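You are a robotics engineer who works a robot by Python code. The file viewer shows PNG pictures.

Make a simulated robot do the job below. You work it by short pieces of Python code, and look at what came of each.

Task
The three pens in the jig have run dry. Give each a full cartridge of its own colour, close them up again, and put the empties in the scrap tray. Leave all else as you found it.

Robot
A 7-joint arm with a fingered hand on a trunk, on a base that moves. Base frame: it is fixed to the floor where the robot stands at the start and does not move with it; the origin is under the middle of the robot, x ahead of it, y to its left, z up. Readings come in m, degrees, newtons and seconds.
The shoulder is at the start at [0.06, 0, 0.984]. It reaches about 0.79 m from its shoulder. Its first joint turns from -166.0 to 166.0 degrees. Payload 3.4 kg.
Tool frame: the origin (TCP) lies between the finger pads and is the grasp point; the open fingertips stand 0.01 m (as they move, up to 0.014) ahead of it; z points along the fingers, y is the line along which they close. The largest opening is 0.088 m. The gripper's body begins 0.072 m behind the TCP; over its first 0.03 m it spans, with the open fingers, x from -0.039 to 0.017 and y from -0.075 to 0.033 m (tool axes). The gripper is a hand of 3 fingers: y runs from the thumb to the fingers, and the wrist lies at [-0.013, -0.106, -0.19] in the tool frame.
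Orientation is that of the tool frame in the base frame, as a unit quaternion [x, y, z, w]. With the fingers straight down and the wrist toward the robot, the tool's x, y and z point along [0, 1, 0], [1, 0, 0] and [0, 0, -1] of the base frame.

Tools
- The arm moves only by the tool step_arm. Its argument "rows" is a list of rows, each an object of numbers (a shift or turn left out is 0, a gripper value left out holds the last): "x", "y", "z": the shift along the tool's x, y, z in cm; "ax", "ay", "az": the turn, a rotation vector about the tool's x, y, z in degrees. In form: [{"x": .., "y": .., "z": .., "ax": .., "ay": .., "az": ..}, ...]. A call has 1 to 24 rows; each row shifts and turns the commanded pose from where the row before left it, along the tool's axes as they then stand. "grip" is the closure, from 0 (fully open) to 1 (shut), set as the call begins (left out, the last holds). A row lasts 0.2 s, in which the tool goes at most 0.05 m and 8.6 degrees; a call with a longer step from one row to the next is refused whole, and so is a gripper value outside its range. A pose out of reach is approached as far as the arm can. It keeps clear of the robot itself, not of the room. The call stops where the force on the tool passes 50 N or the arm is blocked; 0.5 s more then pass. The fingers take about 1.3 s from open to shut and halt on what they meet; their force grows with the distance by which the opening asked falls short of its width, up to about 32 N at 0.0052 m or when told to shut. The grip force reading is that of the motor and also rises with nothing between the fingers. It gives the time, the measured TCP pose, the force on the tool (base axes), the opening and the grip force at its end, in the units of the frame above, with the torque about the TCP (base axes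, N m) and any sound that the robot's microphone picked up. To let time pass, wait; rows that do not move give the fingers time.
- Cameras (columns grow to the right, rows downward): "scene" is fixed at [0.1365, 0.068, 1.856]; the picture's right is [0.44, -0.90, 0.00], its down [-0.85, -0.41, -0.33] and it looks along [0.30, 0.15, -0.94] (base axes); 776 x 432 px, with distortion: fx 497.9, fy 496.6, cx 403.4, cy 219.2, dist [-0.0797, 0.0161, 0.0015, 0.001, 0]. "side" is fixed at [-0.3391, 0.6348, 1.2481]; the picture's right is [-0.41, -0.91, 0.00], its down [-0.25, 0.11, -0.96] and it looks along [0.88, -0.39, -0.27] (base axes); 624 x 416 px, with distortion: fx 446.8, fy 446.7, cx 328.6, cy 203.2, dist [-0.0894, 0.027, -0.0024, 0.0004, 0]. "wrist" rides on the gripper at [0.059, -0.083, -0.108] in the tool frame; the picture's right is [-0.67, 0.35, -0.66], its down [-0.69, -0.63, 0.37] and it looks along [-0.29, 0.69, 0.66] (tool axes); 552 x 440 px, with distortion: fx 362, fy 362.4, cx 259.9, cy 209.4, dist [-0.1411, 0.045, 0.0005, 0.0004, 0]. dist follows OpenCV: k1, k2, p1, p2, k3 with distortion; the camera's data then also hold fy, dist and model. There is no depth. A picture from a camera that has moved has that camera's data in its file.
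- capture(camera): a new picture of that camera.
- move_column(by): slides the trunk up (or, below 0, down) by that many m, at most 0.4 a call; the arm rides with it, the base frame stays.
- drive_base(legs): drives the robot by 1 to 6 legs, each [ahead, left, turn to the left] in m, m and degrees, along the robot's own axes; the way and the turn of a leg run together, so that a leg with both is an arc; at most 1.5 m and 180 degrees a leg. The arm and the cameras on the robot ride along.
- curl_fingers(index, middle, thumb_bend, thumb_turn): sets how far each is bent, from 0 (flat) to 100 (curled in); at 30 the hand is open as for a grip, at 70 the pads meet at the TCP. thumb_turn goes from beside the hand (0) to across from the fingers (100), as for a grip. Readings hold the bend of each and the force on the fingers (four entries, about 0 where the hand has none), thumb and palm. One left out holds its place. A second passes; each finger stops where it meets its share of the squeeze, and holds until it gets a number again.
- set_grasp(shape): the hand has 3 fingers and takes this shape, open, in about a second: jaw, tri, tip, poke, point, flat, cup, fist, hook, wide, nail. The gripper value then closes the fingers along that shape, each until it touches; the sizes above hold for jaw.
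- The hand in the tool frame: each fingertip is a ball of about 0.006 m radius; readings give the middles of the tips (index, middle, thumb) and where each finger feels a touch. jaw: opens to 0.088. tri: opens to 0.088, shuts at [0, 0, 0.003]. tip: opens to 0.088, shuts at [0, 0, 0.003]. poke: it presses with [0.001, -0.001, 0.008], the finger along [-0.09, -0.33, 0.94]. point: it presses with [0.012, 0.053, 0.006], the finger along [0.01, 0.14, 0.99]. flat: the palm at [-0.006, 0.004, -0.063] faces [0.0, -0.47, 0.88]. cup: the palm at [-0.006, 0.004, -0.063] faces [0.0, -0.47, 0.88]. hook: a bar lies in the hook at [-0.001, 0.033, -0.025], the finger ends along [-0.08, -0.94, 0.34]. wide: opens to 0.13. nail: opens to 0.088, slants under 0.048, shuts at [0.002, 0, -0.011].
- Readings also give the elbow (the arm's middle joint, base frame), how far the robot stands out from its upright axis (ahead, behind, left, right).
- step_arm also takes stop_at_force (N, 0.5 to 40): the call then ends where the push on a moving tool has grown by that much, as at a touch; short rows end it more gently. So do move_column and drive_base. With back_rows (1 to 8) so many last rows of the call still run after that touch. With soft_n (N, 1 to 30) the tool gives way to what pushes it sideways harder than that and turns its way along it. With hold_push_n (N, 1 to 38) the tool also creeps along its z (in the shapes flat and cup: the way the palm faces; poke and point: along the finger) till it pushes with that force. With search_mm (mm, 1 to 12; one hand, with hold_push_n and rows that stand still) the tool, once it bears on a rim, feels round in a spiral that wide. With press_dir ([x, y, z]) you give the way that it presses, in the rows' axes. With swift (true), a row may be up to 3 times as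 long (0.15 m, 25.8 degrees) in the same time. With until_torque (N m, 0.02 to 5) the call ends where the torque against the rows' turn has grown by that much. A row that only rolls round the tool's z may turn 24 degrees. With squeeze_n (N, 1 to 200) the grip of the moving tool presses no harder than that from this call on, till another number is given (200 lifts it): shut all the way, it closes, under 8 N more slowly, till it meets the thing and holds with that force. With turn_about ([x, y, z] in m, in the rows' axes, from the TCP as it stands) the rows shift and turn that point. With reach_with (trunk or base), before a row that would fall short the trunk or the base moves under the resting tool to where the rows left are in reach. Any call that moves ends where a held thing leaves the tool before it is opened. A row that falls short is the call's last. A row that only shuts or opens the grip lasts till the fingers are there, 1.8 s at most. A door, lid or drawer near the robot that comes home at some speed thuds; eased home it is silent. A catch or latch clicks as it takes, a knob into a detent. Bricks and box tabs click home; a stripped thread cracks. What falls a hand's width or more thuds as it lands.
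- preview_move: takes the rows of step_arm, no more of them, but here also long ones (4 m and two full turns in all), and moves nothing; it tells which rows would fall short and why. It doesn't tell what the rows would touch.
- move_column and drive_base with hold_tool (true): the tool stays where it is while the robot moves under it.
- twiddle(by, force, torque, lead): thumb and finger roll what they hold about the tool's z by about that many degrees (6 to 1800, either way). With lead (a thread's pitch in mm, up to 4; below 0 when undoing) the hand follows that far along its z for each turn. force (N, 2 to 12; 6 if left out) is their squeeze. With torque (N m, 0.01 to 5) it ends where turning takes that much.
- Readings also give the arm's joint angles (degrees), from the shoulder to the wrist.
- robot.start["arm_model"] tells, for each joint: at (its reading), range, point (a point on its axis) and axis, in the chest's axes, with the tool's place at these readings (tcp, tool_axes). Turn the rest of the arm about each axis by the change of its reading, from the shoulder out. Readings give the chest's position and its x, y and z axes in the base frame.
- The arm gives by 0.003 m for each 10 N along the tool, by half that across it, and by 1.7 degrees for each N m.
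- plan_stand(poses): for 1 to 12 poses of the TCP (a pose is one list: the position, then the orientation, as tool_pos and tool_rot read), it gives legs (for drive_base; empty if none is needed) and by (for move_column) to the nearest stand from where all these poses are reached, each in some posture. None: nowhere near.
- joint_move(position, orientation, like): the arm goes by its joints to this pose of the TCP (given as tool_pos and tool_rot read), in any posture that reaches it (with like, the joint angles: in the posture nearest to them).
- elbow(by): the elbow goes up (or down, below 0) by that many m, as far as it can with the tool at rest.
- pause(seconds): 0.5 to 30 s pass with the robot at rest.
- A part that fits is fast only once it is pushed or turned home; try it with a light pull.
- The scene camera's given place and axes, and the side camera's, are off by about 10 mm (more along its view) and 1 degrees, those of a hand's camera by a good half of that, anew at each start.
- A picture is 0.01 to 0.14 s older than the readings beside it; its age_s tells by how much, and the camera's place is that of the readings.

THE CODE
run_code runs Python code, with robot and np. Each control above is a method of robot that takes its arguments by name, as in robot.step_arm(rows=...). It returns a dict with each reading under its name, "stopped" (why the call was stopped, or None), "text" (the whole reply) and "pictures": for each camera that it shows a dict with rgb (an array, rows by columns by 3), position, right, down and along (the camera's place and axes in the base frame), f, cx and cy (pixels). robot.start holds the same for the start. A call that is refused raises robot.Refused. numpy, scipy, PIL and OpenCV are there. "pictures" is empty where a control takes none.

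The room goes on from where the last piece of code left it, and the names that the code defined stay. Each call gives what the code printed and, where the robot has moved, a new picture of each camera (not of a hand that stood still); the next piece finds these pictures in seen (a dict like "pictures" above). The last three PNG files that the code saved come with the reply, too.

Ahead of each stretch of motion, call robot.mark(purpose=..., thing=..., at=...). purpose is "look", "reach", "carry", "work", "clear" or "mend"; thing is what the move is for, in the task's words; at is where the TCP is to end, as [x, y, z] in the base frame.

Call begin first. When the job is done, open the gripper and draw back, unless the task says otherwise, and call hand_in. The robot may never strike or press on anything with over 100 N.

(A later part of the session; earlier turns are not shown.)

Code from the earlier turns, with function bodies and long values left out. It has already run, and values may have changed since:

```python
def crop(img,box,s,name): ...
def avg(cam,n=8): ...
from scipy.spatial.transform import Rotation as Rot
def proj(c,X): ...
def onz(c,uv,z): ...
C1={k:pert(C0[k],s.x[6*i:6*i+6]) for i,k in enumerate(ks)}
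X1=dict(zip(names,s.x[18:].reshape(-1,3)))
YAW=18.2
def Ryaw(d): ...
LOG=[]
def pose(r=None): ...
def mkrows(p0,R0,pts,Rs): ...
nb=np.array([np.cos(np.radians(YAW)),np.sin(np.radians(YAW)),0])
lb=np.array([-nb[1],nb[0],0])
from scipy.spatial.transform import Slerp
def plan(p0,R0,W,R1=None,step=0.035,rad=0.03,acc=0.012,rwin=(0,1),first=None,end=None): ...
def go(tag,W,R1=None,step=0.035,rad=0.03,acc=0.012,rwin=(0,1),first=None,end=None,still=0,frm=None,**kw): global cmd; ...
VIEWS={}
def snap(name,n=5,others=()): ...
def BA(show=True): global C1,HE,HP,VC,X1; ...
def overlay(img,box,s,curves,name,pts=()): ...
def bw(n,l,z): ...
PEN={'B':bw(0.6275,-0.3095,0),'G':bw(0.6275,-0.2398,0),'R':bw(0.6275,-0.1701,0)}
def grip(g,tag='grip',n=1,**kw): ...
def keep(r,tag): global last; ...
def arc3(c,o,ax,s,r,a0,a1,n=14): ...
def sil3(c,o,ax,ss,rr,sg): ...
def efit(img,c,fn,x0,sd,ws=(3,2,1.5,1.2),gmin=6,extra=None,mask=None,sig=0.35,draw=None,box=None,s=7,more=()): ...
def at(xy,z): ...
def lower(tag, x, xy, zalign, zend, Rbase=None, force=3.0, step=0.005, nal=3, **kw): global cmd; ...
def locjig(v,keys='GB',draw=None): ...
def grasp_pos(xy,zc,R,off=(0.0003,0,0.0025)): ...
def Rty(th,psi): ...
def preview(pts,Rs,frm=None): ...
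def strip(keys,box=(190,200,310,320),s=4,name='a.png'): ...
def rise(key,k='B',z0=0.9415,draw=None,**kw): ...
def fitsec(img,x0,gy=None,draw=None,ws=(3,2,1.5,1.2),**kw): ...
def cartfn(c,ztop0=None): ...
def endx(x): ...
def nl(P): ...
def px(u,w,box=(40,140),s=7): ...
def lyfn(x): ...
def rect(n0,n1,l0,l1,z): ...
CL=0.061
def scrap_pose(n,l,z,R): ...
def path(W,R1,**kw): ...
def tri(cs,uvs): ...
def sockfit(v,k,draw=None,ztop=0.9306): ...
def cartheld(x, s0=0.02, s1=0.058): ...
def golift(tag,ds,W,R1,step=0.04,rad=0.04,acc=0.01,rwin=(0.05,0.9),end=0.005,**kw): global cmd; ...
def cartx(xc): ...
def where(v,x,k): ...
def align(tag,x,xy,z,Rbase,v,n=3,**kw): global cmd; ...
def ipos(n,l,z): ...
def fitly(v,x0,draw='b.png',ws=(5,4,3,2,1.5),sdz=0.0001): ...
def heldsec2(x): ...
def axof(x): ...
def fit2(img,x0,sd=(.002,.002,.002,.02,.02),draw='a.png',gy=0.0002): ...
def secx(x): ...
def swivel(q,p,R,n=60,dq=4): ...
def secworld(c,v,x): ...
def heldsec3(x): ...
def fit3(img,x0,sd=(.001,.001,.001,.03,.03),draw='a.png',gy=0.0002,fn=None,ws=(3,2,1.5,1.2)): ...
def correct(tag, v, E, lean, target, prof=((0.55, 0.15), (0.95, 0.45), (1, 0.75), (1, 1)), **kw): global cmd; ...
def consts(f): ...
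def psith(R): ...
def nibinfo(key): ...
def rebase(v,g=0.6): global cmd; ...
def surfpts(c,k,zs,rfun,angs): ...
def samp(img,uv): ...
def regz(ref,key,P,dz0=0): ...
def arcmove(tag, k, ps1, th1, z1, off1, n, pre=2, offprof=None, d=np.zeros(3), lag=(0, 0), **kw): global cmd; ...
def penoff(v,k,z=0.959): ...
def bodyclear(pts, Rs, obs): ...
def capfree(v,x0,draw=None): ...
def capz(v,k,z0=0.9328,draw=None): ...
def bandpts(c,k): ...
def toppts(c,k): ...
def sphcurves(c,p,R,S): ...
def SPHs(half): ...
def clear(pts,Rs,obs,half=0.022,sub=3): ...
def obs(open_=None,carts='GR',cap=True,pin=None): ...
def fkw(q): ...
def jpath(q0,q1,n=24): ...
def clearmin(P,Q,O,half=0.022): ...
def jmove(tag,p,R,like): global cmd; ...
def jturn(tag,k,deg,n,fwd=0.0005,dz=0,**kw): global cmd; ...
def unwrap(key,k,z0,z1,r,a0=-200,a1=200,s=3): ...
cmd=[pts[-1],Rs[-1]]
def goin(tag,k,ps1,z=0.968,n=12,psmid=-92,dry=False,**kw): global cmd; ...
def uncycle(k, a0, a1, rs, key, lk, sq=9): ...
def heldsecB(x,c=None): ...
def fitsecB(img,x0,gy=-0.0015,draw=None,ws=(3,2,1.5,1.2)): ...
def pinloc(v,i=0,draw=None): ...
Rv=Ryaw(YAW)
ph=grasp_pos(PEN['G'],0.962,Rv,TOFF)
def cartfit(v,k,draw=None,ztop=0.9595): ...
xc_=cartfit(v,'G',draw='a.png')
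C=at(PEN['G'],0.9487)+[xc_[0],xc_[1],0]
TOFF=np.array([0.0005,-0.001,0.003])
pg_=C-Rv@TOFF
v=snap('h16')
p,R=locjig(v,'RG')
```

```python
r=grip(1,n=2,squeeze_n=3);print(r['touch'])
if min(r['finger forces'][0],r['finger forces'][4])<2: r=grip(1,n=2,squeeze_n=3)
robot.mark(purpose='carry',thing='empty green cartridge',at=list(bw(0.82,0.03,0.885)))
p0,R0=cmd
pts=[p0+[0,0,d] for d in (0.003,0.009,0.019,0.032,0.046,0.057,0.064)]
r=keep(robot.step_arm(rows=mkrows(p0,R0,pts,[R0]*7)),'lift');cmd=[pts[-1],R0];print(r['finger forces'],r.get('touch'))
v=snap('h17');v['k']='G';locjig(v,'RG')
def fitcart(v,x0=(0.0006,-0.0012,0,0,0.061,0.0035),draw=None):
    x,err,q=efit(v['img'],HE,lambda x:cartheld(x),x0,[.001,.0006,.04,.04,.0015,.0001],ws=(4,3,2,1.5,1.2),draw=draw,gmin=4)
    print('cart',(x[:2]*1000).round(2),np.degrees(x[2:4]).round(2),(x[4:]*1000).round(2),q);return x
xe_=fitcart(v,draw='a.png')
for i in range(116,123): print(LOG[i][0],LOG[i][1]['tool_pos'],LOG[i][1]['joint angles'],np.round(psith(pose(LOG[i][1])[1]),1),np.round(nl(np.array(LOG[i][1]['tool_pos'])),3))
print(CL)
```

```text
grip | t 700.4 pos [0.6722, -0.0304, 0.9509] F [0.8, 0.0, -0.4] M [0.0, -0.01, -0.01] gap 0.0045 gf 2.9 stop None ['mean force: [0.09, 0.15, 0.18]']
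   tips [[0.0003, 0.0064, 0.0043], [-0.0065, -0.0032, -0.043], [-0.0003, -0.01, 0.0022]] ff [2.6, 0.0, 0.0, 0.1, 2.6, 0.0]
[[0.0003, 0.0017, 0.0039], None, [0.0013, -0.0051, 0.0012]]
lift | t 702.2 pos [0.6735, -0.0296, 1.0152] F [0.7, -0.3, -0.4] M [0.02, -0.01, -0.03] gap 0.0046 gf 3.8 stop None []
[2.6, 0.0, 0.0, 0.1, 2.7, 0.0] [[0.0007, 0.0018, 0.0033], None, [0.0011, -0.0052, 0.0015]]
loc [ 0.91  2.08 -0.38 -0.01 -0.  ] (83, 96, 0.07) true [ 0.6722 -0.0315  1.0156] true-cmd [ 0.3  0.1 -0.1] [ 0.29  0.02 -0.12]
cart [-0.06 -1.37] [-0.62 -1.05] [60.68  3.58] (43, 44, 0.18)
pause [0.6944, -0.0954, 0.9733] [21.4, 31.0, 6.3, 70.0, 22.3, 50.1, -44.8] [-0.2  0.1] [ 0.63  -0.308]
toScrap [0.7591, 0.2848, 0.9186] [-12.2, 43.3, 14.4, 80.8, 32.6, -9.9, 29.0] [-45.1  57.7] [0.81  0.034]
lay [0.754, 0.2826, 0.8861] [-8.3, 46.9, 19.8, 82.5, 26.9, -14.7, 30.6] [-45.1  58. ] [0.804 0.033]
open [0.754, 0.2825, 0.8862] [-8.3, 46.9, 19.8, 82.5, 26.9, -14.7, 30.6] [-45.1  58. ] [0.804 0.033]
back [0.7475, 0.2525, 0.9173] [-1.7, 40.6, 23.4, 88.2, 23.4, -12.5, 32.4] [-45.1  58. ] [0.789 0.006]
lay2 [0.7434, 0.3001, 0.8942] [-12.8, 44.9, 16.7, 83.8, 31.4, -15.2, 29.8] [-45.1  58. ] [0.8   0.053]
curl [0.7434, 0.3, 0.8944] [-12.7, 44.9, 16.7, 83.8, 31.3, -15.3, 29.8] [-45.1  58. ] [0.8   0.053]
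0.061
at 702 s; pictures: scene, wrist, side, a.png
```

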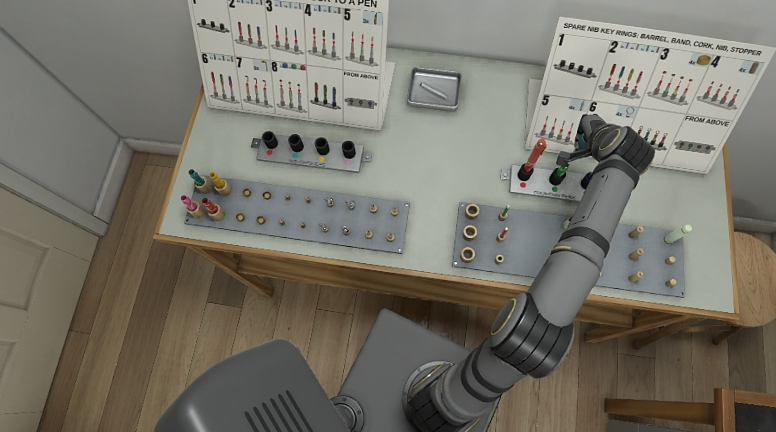

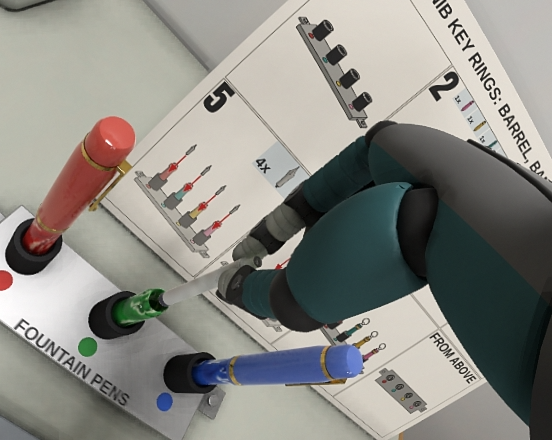

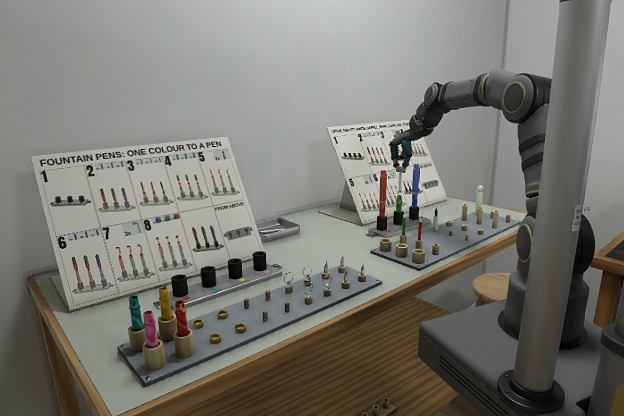

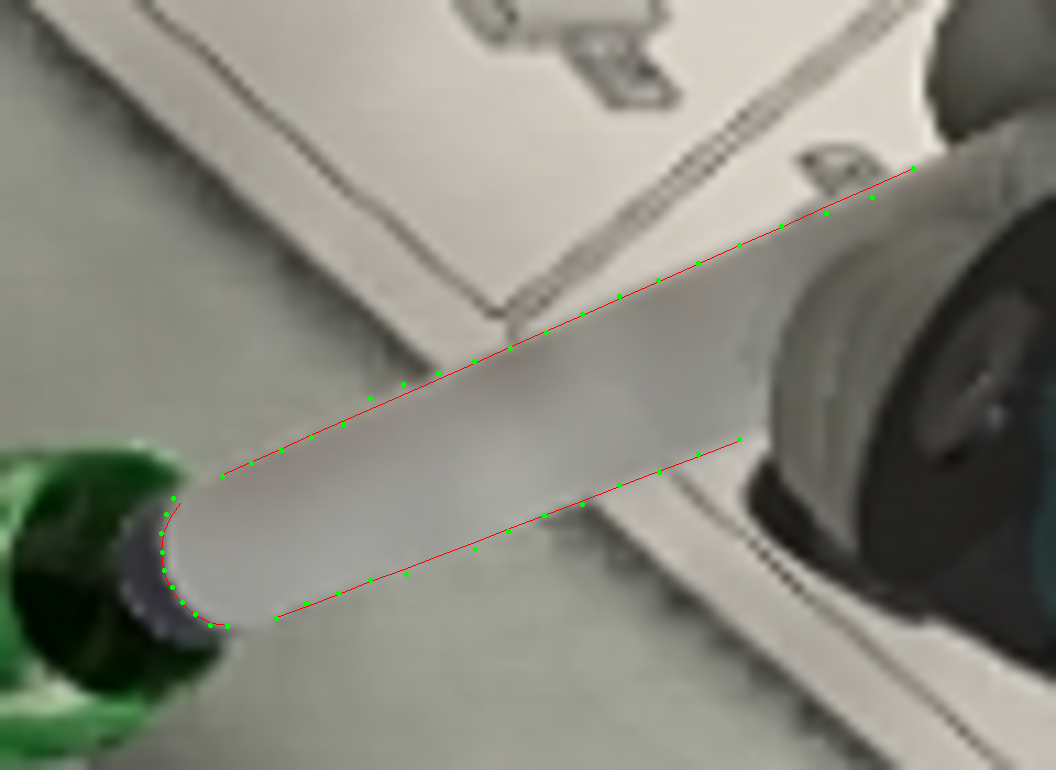

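```python
sd=avg('side',8)[0];crop(sd,(380,155,425,215),16,'b.png')
strip(['c33','c34'],box=(130,230,290,350),s=6,name='a.png')
```

```text
at 702 s; pictures: b.png, a.png
```

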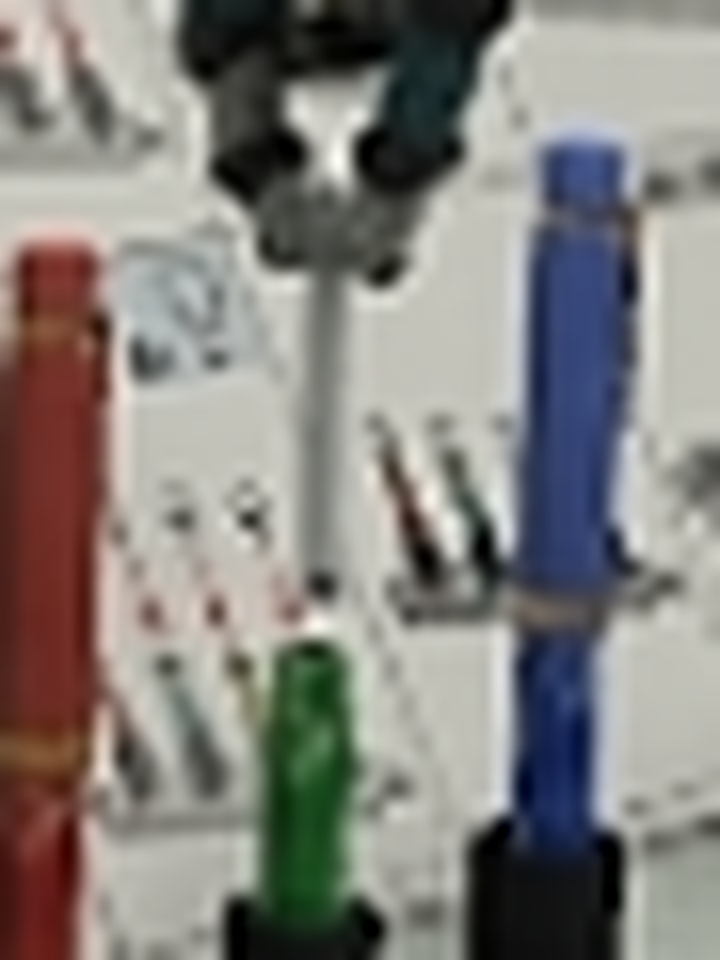

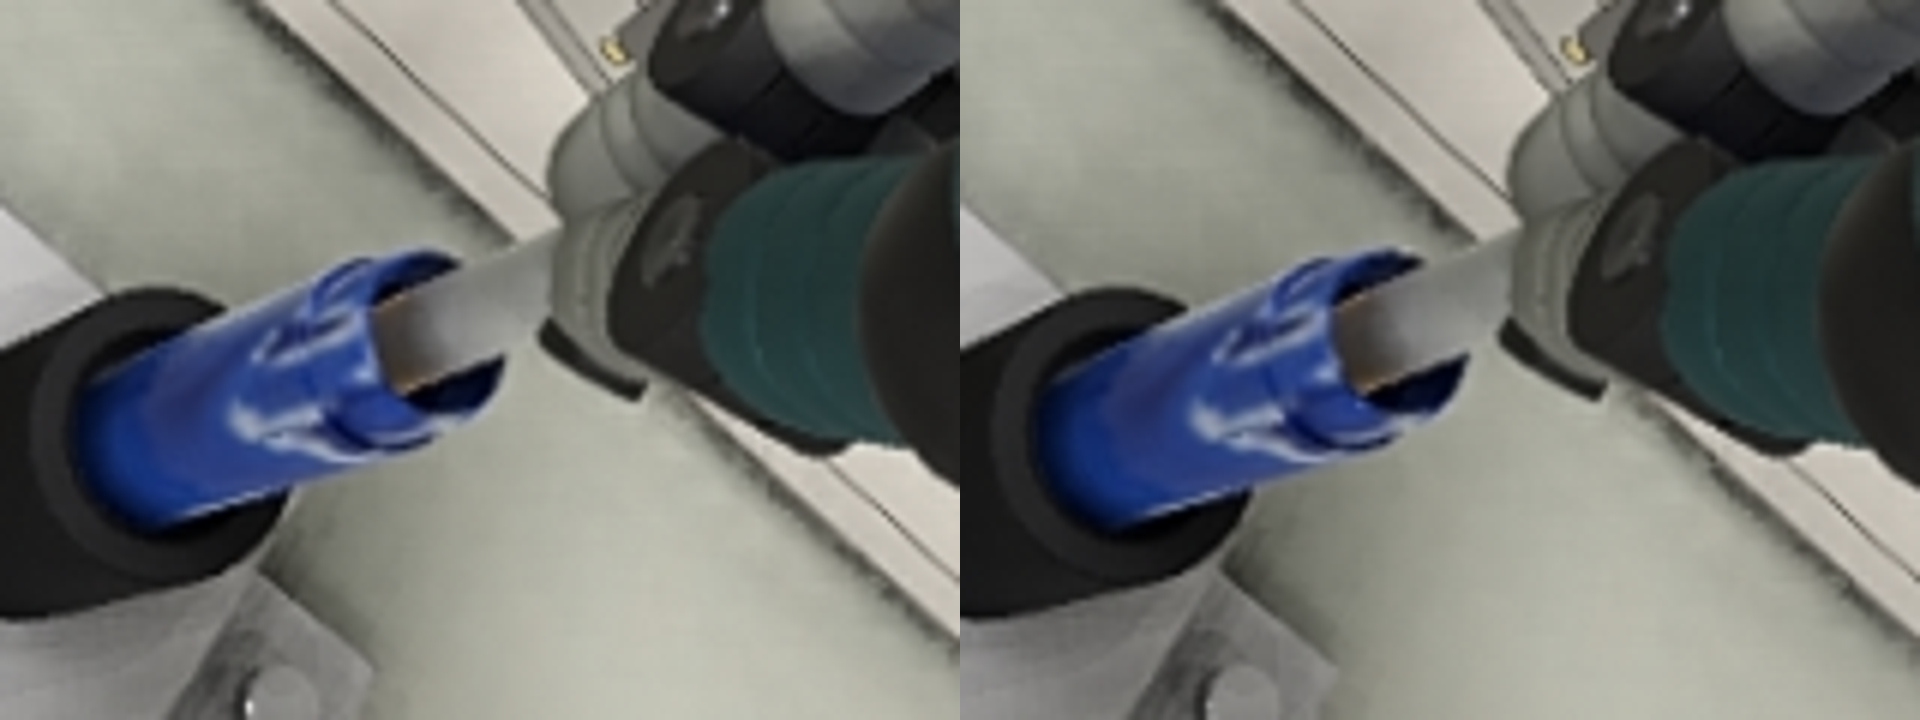

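```python
sc=avg('scene',6)[0];cs=C1['scene']
cur=[]
for n_ in np.arange(0.76,0.881,0.02): cur.append((proj(cs,np.array([bw(n_,l_,0.857) for l_ in (-0.02,0.12)])),'red' if abs(n_-0.80)>1e-6 else 'yellow'))
for l_ in np.arange(-0.02,0.121,0.02): cur.append((proj(cs,np.array([bw(n_,l_,0.857) for n_ in (0.76,0.88)])),'red' if abs(l_)>1e-6 else 'yellow'))
overlay(sc,(395,55,475,125),12,cur,'a.png')
print(np.round(nl(X1['cardA']),3),np.round(nl(X1['cardB']),3),np.round(nl(X1['cardC']),3))
```

```text
[ 0.7   -0.178] [ 0.699 -0.278] [ 0.762 -0.278]
at 702 s; pictures: a.png
```

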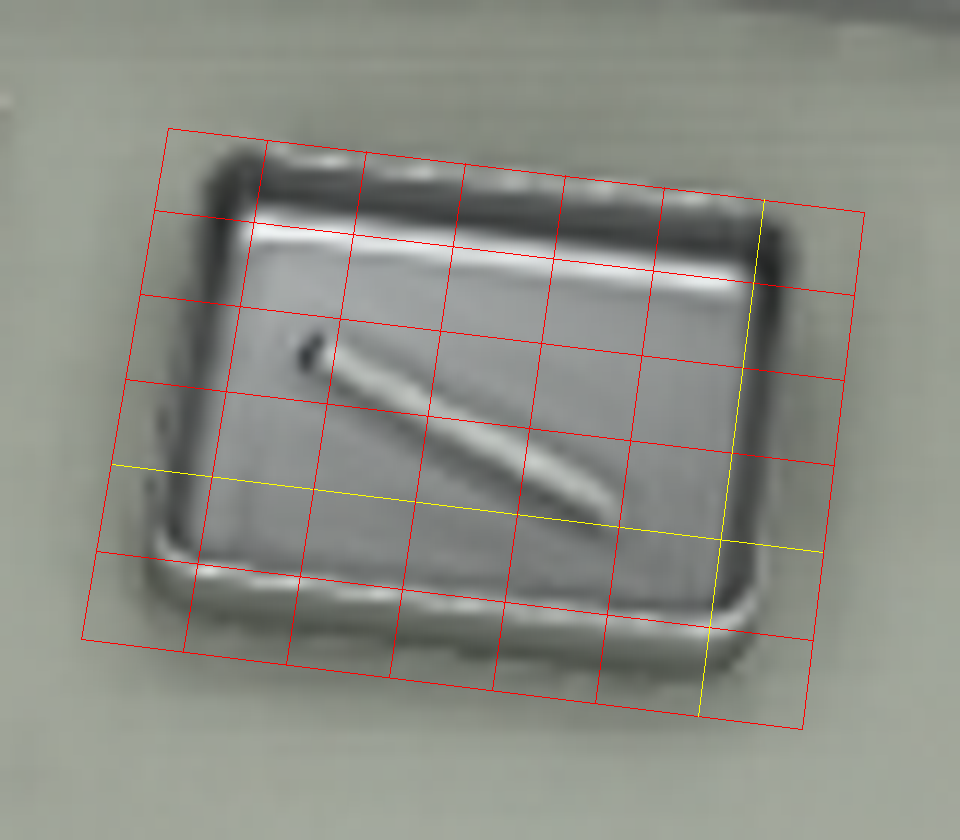

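```python
rebase(v,1.0)
def heldclear(pts,Rs,O,tips=((0,0,0.066),(0,0,0.035)),r=0.004):
    out={}
    for nm,(xy,rr,top) in O.items():
        m=9
        for i in range(len(pts)-1):
            for f in (0,0.33,0.66,1):
                p=pts[i]*(1-f)+pts[i+1]*f;R=Slerp([0,1],Rot.from_matrix([Rs[i],Rs[i+1]]))(f).as_matrix()
                for t in tips:
                    q=p+R@np.array(t);dh=np.linalg.norm(q[:2]-np.array(xy)[:2])-rr;dz=q[2]-top
                    m=min(m,(np.hypot(max(dh,0),dz) if dz>0 else dh)-r)
        out[nm]=round(m*1000)
    return out
FOOT=np.array([-0.0007,-0.0025,0.0665])
Rs_=Rty(58,-38);ps_=bw(0.848,0.067,0.872)-Rs_@FOOT
O2=obs('G');O2['penG']=(PEN['G'],0.0075,0.941);O2['sec']=(X1['pin0'],0.007,0.926)
for i,l_ in enumerate((-0.18,-0.22,-0.26)):
    O2['card%d'%i]=(bw(0.71,l_,0),0.01,0.88);O2['cardm%d'%i]=(bw(0.76,l_,0),0.015,0.98);O2['cardt%d'%i]=(bw(0.82,l_,0),0.02,1.10)
W=[bw(0.585,-0.225,1.03),bw(0.58,-0.12,1.03),bw(0.70,-0.02,0.99),ps_+[0,0,0.04],ps_]
pts,Rs=plan(cmd[0],cmd[1],W,Rs_,step=0.036,rad=0.04,acc=0.008,rwin=(0.22,0.92),end=0.006)
print(len(pts));P_=[cmd[0]]+list(pts);Q_=[cmd[1]]+list(Rs)
print({k:x for k,x in clear(P_,Q_,O2,half=0.01).items() if x[0]<60});print({k:x for k,x in heldclear(P_,Q_,O2).items() if x<60});preview(pts,Rs)
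```

```text
17
{'penB': (46, 0.0, 1), 'penR': (18, 4.3, 0)}
{'penB': 57, 'penG': 5, 'penR': 30}
every row is in reach
fingertips at the last pose, as now bent (base frame): [[0.776, 0.278, 0.904], [0.752, 0.239, 0.923], [0.76, 0.281, 0.905]]
at 702 s; pictures: scene, wrist, side
```

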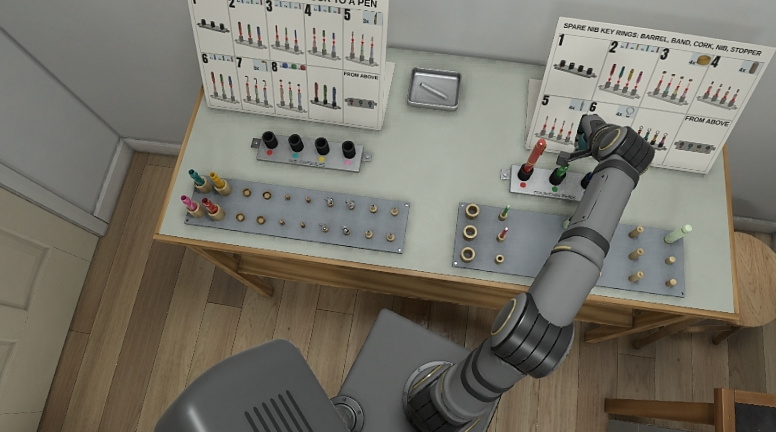

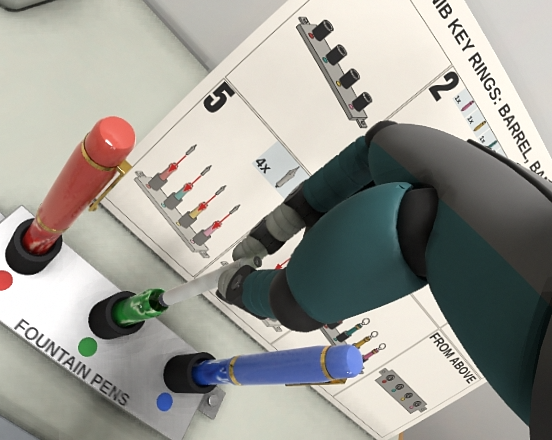

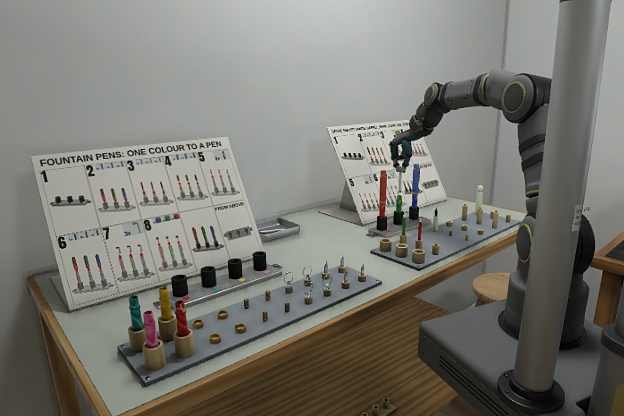

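```python
robot.mark(purpose='carry',thing='empty green cartridge',at=list(ps_-[0,0,0.014]))
r=go('toScrap',W,Rs_,step=0.036,rad=0.04,acc=0.008,rwin=(0.22,0.92),end=0.006);print(r['finger forces'],r.get('touch'))
v=snap('h18');xe_=fitcart(v,xe_,draw='a.png')
```

```text
toScrap | t 706.0 pos [0.771, 0.2758, 0.9065] F [-0.7, 0.4, -0.5] M [0.01, -0.03, 0.03] gap 0.005 gf 3.0 stop None []
   rows 17 err mm [ 3.   0.9 -1.3] rot err [-0.01  0.22  0.09] q [3.9, 52.3, 34.3, 75.8, 26.6, -6.5, 15.0]
[2.3, 0.0, 0.1, 0.0, 2.3, 0.0] [[0.0012, 0.0021, 0.0033], None, [0.0013, -0.0055, 0.0022]]
cart [ 0.88 -0.89] [-2.44 -2.67] [62.25  2.93] (44, 44, 0.14)
at 706 s; pictures: scene, wrist, side, a.png
```

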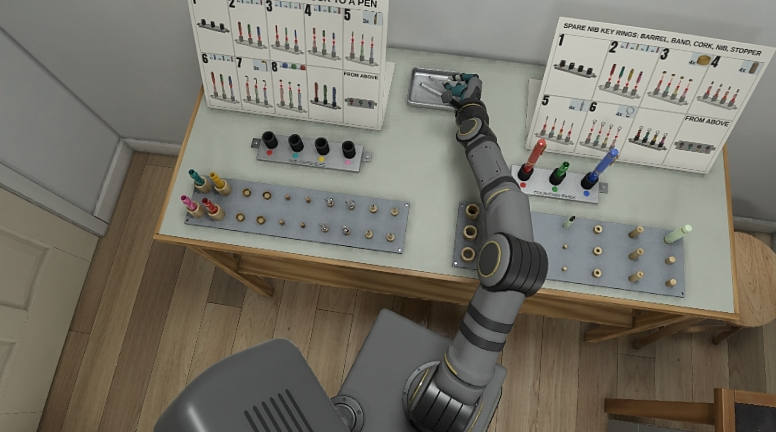

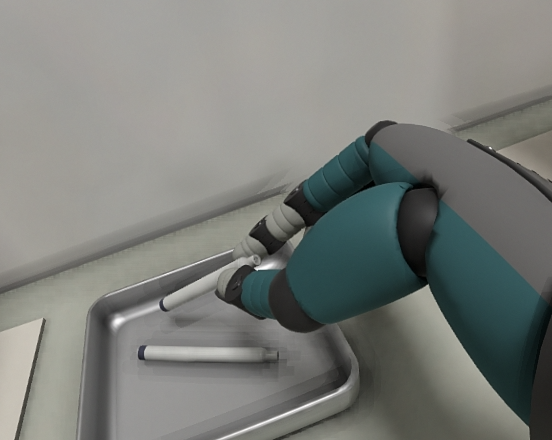

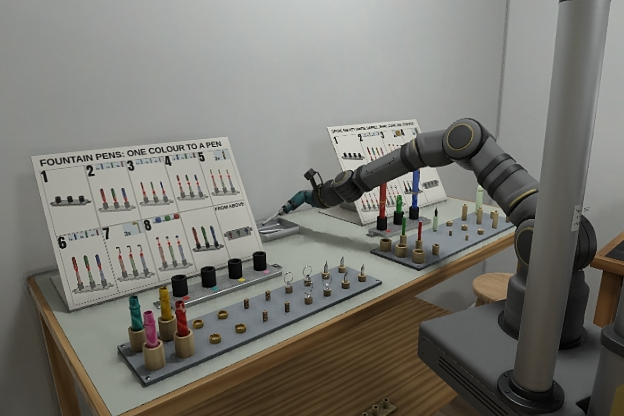

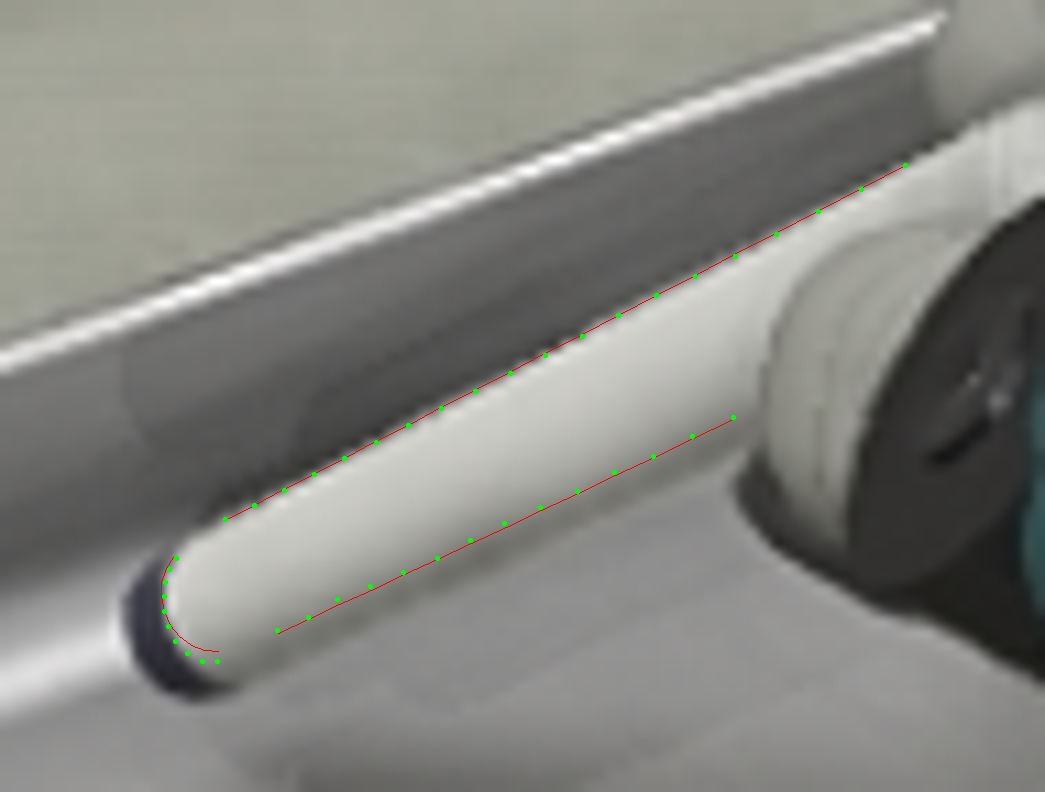

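```python
r=go('lay',[cmd[0]-[0,0,0.016]-nb*0.002],None,step=0.006,acc=0.003,stop_at_force=4)
robot.mark(purpose='clear',thing='empty green cartridge',at=list(cmd[0]))
r=grip(0.68,'open',n=2)
v=snap('h19')
```

```text
lay | t 707.4 pos [0.7666, 0.2771, 0.8899] F [0.7, 0.1, -0.6] M [0.0, 0.02, 0.04] gap 0.005 gf 2.9 stop None []
   rows 4 err mm [ 0.5  2.8 -1.9] rot err [-0.11  0.09  0.19] q [5.6, 54.8, 37.1, 76.6, 24.0, -8.9, 14.6]
open | t 709.1 pos [0.7666, 0.2772, 0.8898] F [-0.2, 0.4, 0.9] M [0.03, -0.04, -0.01] gap 0.0289 gf 0.0 stop None ['mean force: [0.27, 0.01, 0.06]']
   tips [[0.0006, 0.0203, 0.0033], [-0.0076, -0.0026, -0.04], [-0.0009, -0.0202, 0.0016]] ff [0.1, 0.0, 0.0, 0.0, 0.1, 0.0]
at 709 s; pictures: scene, wrist, side
```

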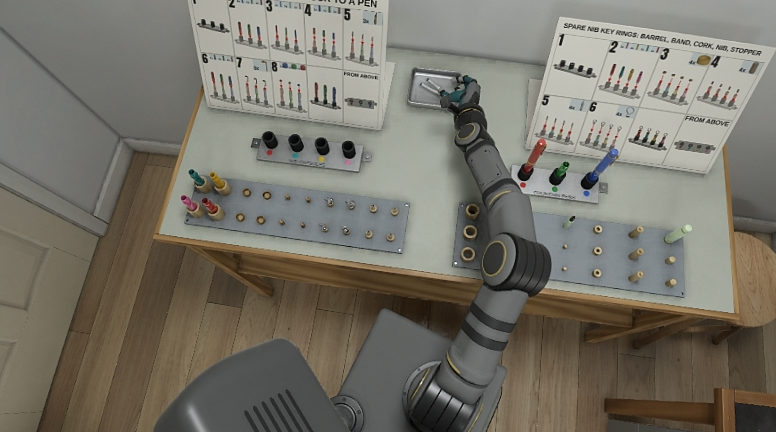

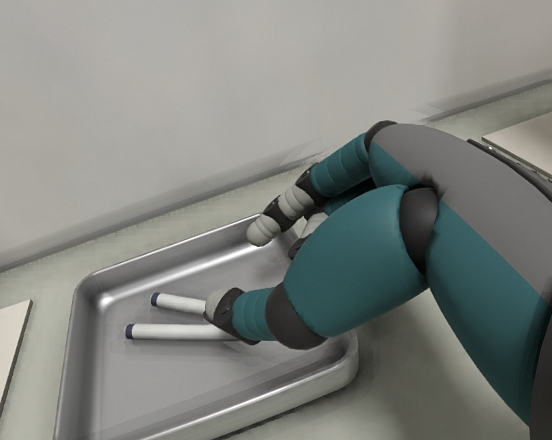

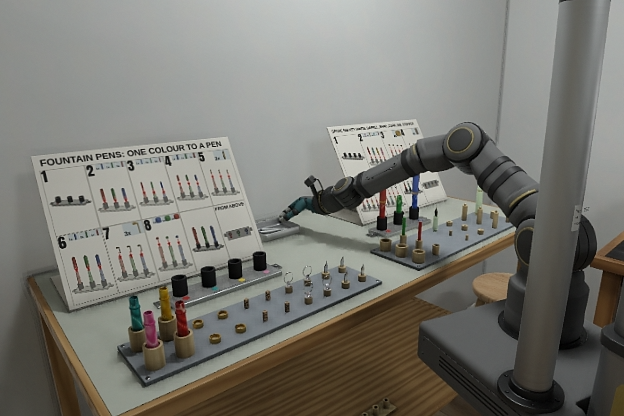

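```python
print(LOG[124][1]['joint angles'],LOG[125][1]['joint angles'],LOG[127][1]['joint angles'])
Rf=Ryaw(YAW-20);ph=grasp_pos(X1['cartG'],0.9365,Rf,TOFF)
W=[cmd[0]+[0,0,0.045]-nb*0.005,bw(0.68,-0.035,0.985),at(ph,0.98)+nb*0.01,ph]
pts,Rs=plan(cmd[0],cmd[1],W,Rf,step=0.04,rad=0.04,acc=0.01,rwin=(0.08,0.72),end=0.005)
P_=[cmd[0]]+list(pts);Q_=[cmd[1]]+list(Rs)
print(len(pts),{k:x for k,x in clear(P_,Q_,O2,half=0.021).items() if x[0]<60});preview(pts,Rs)
print({k:x for k,x in clear([ph,ph-[0,0,0.017]],[Rf,Rf],O2,half=0.018).items() if x[0]<60})
robot.mark(purpose='reach',thing='full green cartridge',at=list(ph-[0,0,0.017]))
r=go('toFull',W,Rf,step=0.04,rad=0.04,acc=0.01,rwin=(0.08,0.72),end=0.005)
v=snap('h20');xk,off=sockfit(v,'cartG',draw='a.png')
```

```text
[-43.8, -21.5, -21.5, 138.3, -51.3, 59.1, 96.5] [-43.6, -20.0, -21.6, 139.0, -51.9, 57.3, 97.9] [-14.5, 34.5, -48.9, 68.3, 51.0, 59.2, -45.5]
16 {'penR': (40, 11.7, 4), 'cartG': (10, 16.0, 2), 'cartR': (19, 16.0, 2)}
every row is in reach
fingertips at the last pose, as now bent (base frame): [[0.559, 0.039, 0.935], [0.536, 0.033, 0.978], [0.519, 0.041, 0.936]]
{'cartG': (6, 0.7, 2), 'cartR': (16, 1.0, 5)}
toFull | t 712.8 pos [0.5387, 0.0381, 0.938] F [-0.2, -0.2, -0.1] M [0.02, 0.0, 0.0] gap 0.029 gf 0.0 stop None []
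   rows 16 err mm [ 0.9 -0.7 -1.5] rot err [-0.17 -0.32  0.02] q [-26.7, -7.9, -19.9, 126.2, -18.0, 25.3, 21.7]
[538.17  41.39   0.24   7.88 881.38   0.05  -0.22 926.51   3.32] [0.35 0.24 0.77 0.07 0.37 0.24 0.17 0.47 0.04] (68, 68, 0.21) in tool [ 2.49 -1.53 19.32]
at 713 s; pictures: scene, wrist, side, a.png
```

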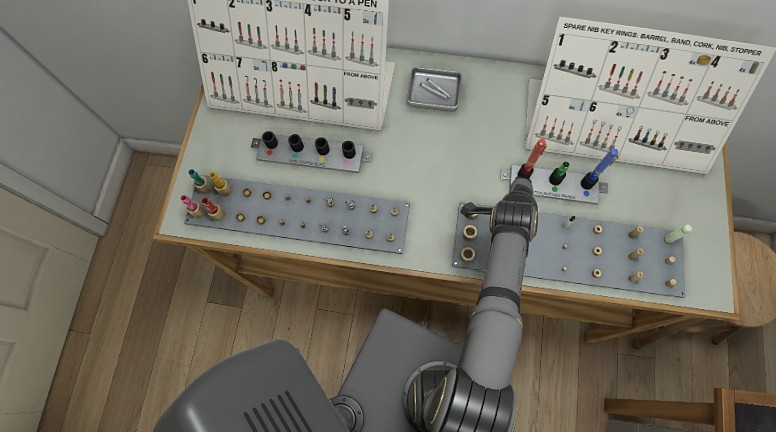

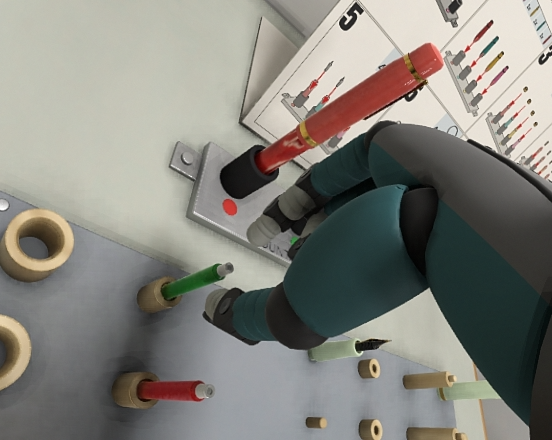

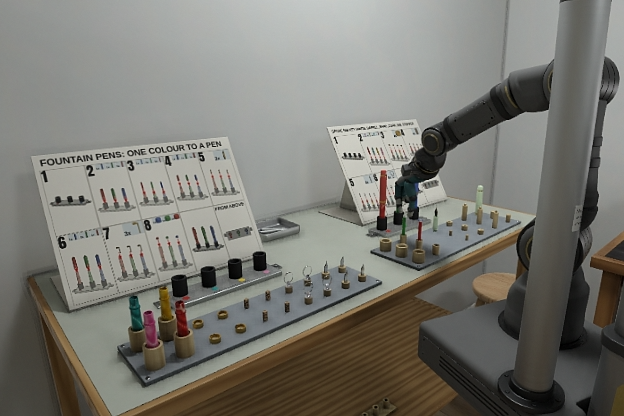

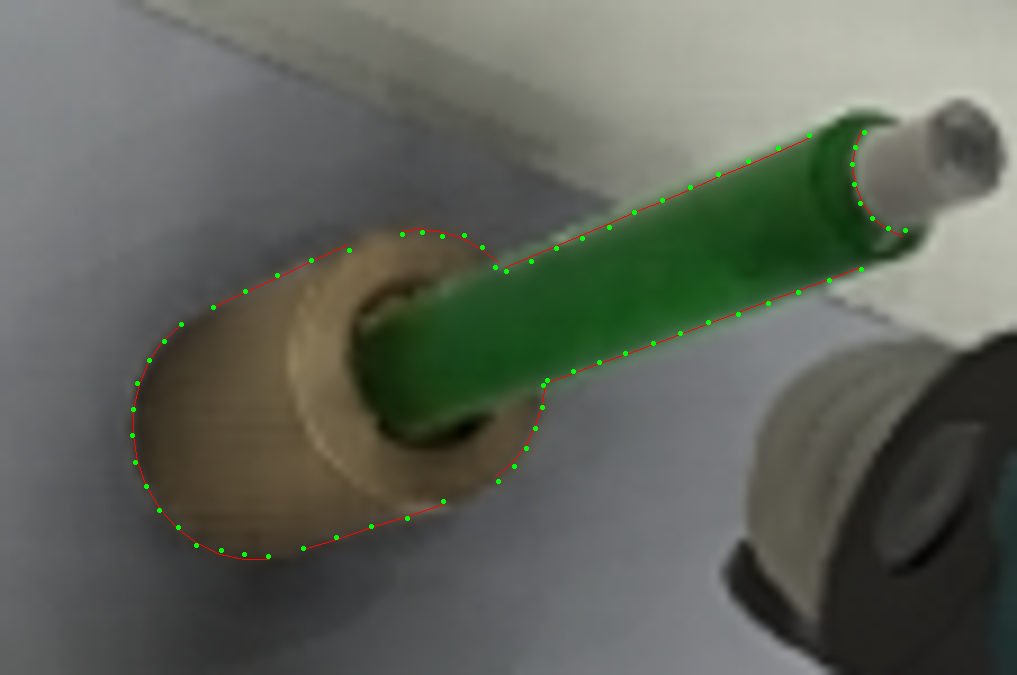

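```python
p1=cmd[0]+cmd[1]@(off-TOFF)
r=go('down',[p1],None,step=0.007,acc=0.003,grip=0.78)
v=snap('h21');xk,off=sockfit(v,'cartG',draw='a.png')
```

```text
down | t 714.1 pos [0.5372, 0.0416, 0.9219] F [0.6, 0.3, 0.1] M [0.01, 0.03, -0.03] gap 0.0214 gf 0.0 stop None []
   rows 4 err mm [-0.2  0.8 -1.3] rot err [-0.16 -0.16  0.02] q [-26.2, -6.4, -19.1, 128.1, -19.6, 22.1, 24.1]
[536.42  41.61   0.06   7.95 881.13   0.06  -0.12 926.2    3.32] [0.38 0.27 0.76 0.07 0.31 0.24 0.17 0.44 0.04] (68, 68, 0.18) in tool [-0.43  0.02  2.5 ]
at 714 s; pictures: scene, wrist, side, a.png
```

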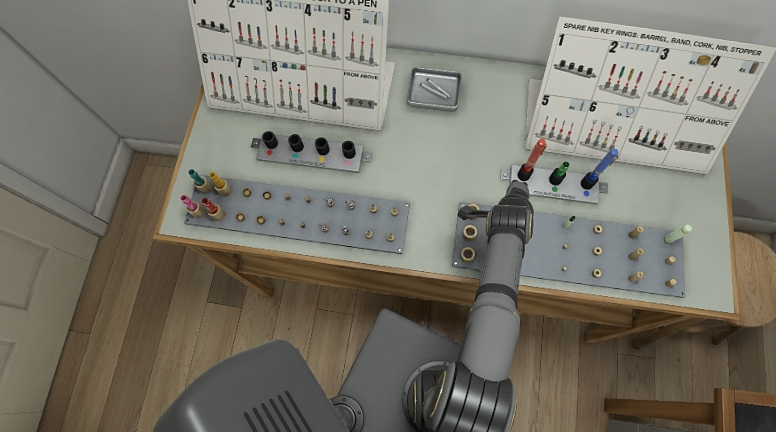

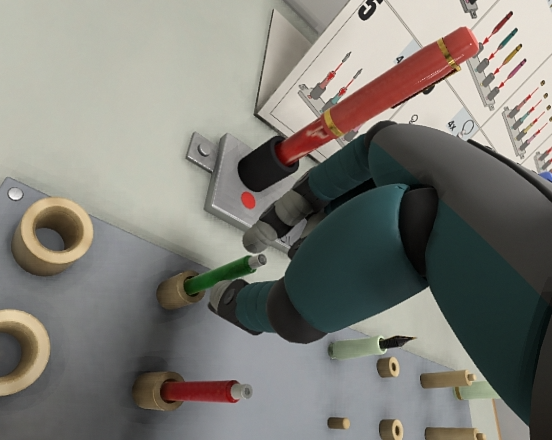

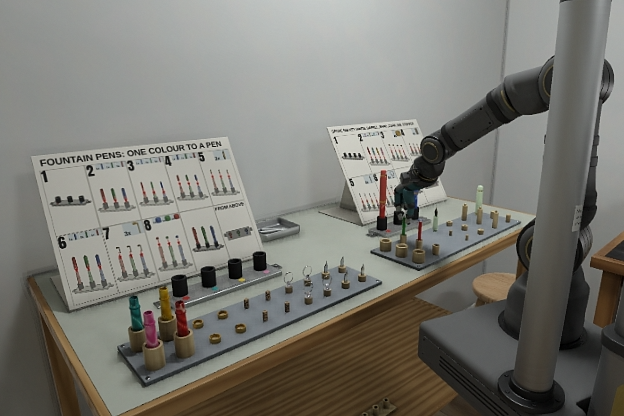

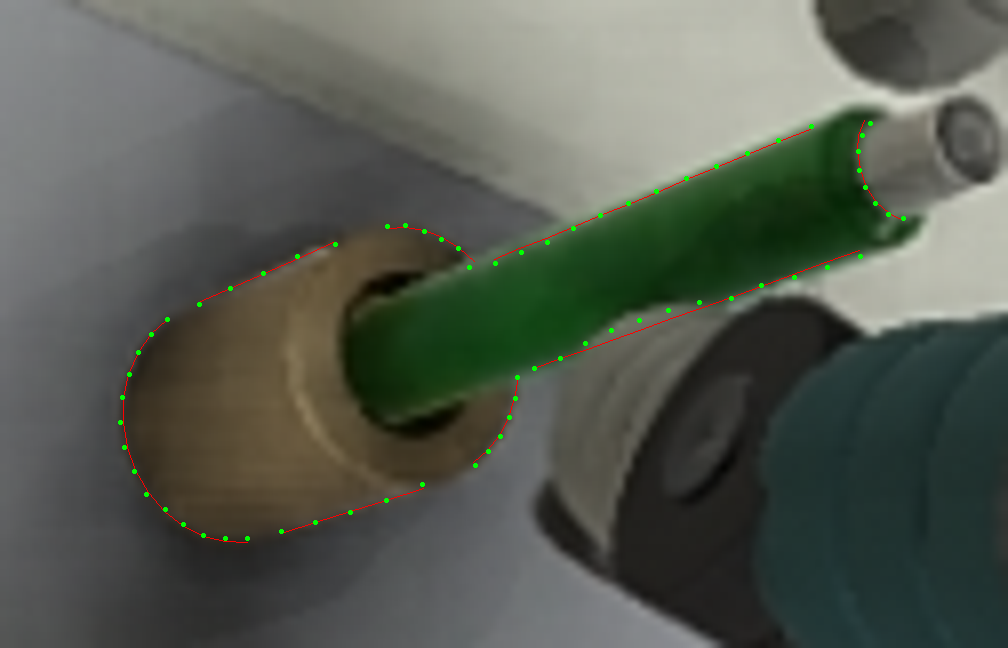

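```python
p0,R0=cmd;p1=p0+R0@np.array([-0.0006,0.0007,0])
r=keep(robot.step_arm(rows=mkrows(p0,R0,[p1],[R0])+[dict(x=0)]*6,grip=1,squeeze_n=3),'grip');cmd=[p1,R0];print(r['finger forces'],r.get('touch'),r['fingertips'])
if min(r['finger forces'][0],r['finger forces'][4])<1.8: r=grip(1,n=2,squeeze_n=3)
R1=Ryaw(YAW-5);pt=at(PEN['G'],0.951)-R1@np.array([0.0003,-0.0012,0.0645])
robot.mark(purpose='carry',thing='full green cartridge',at=list(at(PEN['G'],0.951)))
W=[at(p1*0.8+pt*0.2,1.0)-lb*0.012,bw(0.585,-0.235,1.028),pt+[0,0,0.008],pt]
pts0=[p1+[0,0,d] for d in (0.003,0.009,0.018,0.030)]
pts,Rs=plan(pts0[-1],R0,[pts0[-1]+[0,0,0.014]]+W,R1,0.03,0.035,0.008,(0.05,0.9),0.015,0.004)
P_=[p1]+pts0+list(pts);Q_=[R0]*5+list(Rs)
print(len(P_),{k:x for k,x in clear(P_,Q_,O2,half=0.01).items() if x[0]<50});print({k:x for k,x in heldclear(P_,Q_,O2).items() if x<50})
r=keep(robot.step_arm(rows=mkrows(p1,R0,P_[1:],Q_[1:])),'toPen');cmd=[P_[-1],Q_[-1]];print(r['finger forces'],r.get('touch'),r['joint angles'])
v=snap('h22');v['k']='G';locjig(v,'RG');xq=fitcart(v,draw='a.png');where(v,cartx(xq),'G')
```

```text
grip | t 717.1 pos [0.5386, 0.0417, 0.9222] F [-0.1, 0.9, 2.5] M [0.0, 0.02, -0.01] gap 0.0 gf 3.2 stop None ['mean force: [-0.07, 0.01, 1.19]']
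[4.1, 0.1, 0.0, 0.0, 4.3, 0.0] [[0.0005, 0.0035, 0.0039], None, [0.0002, -0.004, 0.0031]] [[0.0008, 0.0072, 0.0038], [-0.0069, -0.0035, -0.044], [-0.0007, -0.0091, 0.0032]]
15 {'penB': (44, 12.7, 1), 'penR': (37, 8.3, 3), 'cartG': (-2, 0.0, 2), 'cartR': (21, 0.0, 5)}
{'penG': 4, 'cartG': -7, 'cartR': 41}
toPen | t 720.4 pos [0.6726, -0.0297, 1.0156] F [0.3, 0.8, -0.1] M [-0.01, 0.01, -0.01] gap 0.0 gf 3.3 stop None []
[3.9, 0.0, 0.0, 0.0, 3.9, 0.0] [[0.0007, 0.0025, 0.0043], None, [-0.0002, -0.0044, 0.0033]] [-14.3, 22.5, -31.2, 78.7, 34.3, 51.1, -39.4]
loc [ 1.79  0.56  0.02 -0.02  0.02] (74, 96, 0.08) true [ 0.6723 -0.0315  1.0147] true-cmd [ 0.09  0.31 -0.76] [ 0.06 -0.06  0.32]
cart [-0.17 -1.38] [-0.59 -1.41] [61.2   3.46] (44, 44, 0.12)
end off axis mm [-1.23 -1.09  9.54] lean deg [1.18 0.84]
at 720 s; pictures: scene, wrist, side, a.png
```

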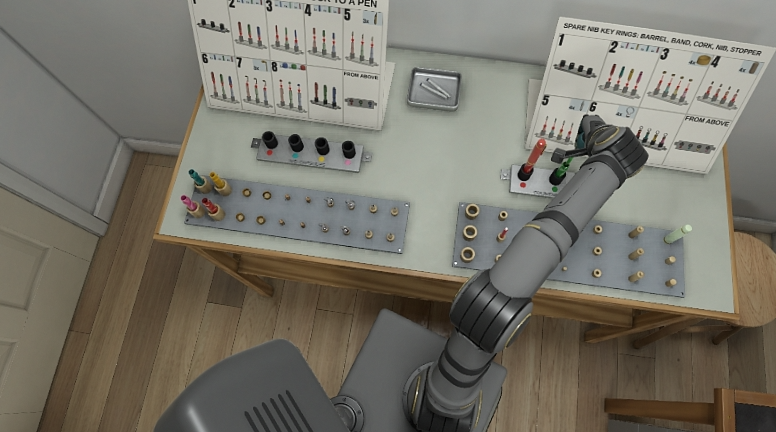

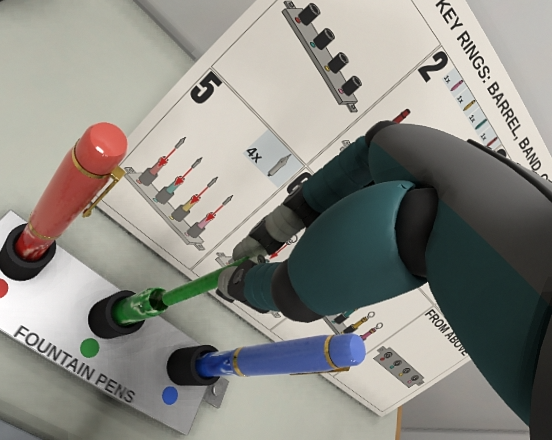

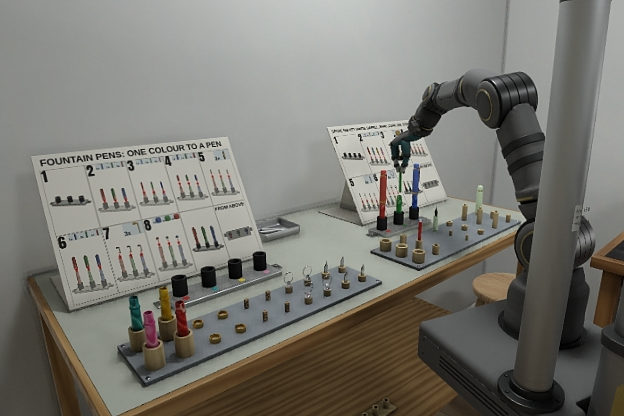

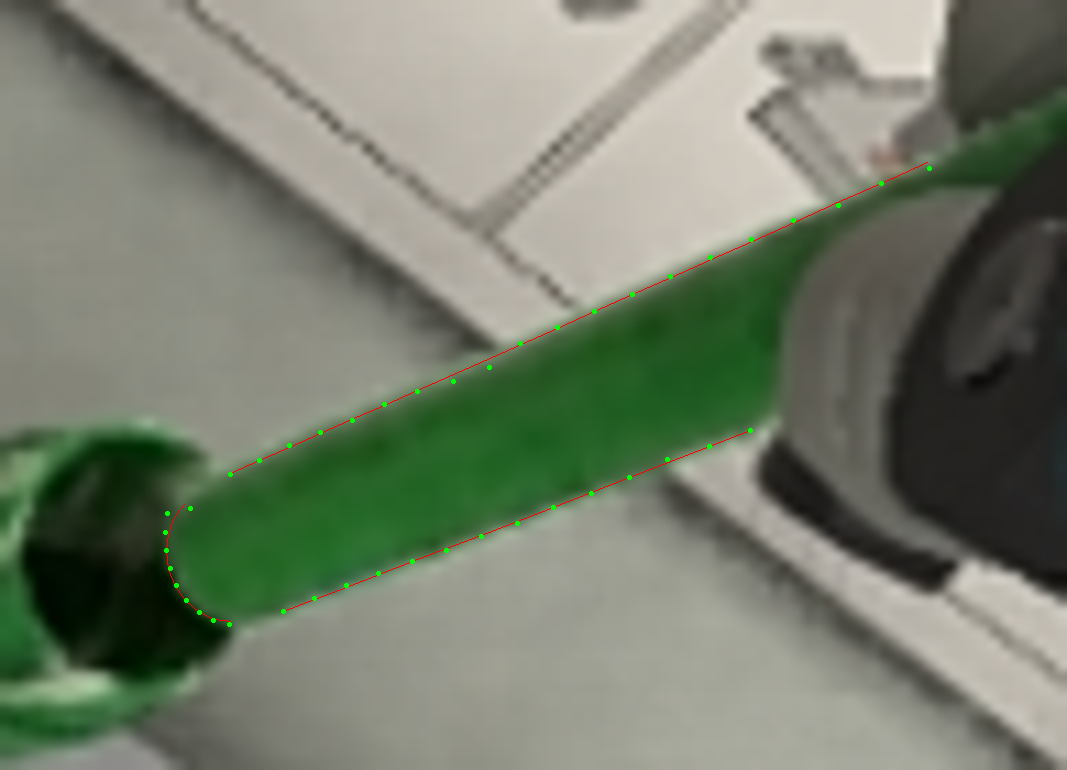

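```python
rebase(v,1.0)
r=lower('insert',cartx(xq),PEN['G'],0.9435,0.8868,Rbase=Ryaw(YAW-5),force=2.2,step=0.008)
v=snap('h23');v['k']='G';p,R=locjig(v,'RG')
crop(v['img'],(180,210,310,340),7,'a.png')
```

```text
insert | t 724.2 pos [0.6737, -0.0299, 0.9505] F [1.1, -0.4, -0.6] M [-0.02, 0.01, 0.01] gap 0.001 gf 3.1 stop None []
   err mm [ 1.5  1.5 -0.6] ff [3.8, 0.0, 0.2, 0.1, 3.6, 0.0]
loc [ 0.1   2.22 -1.21  0.04  0.02] (89, 96, 0.07) true [ 0.6724 -0.0313  0.9507] true-cmd [ 0.19  0.04 -0.39] [-0.29 -0.05 -0.27]
at 724 s; pictures: scene, wrist, side, a.png
```

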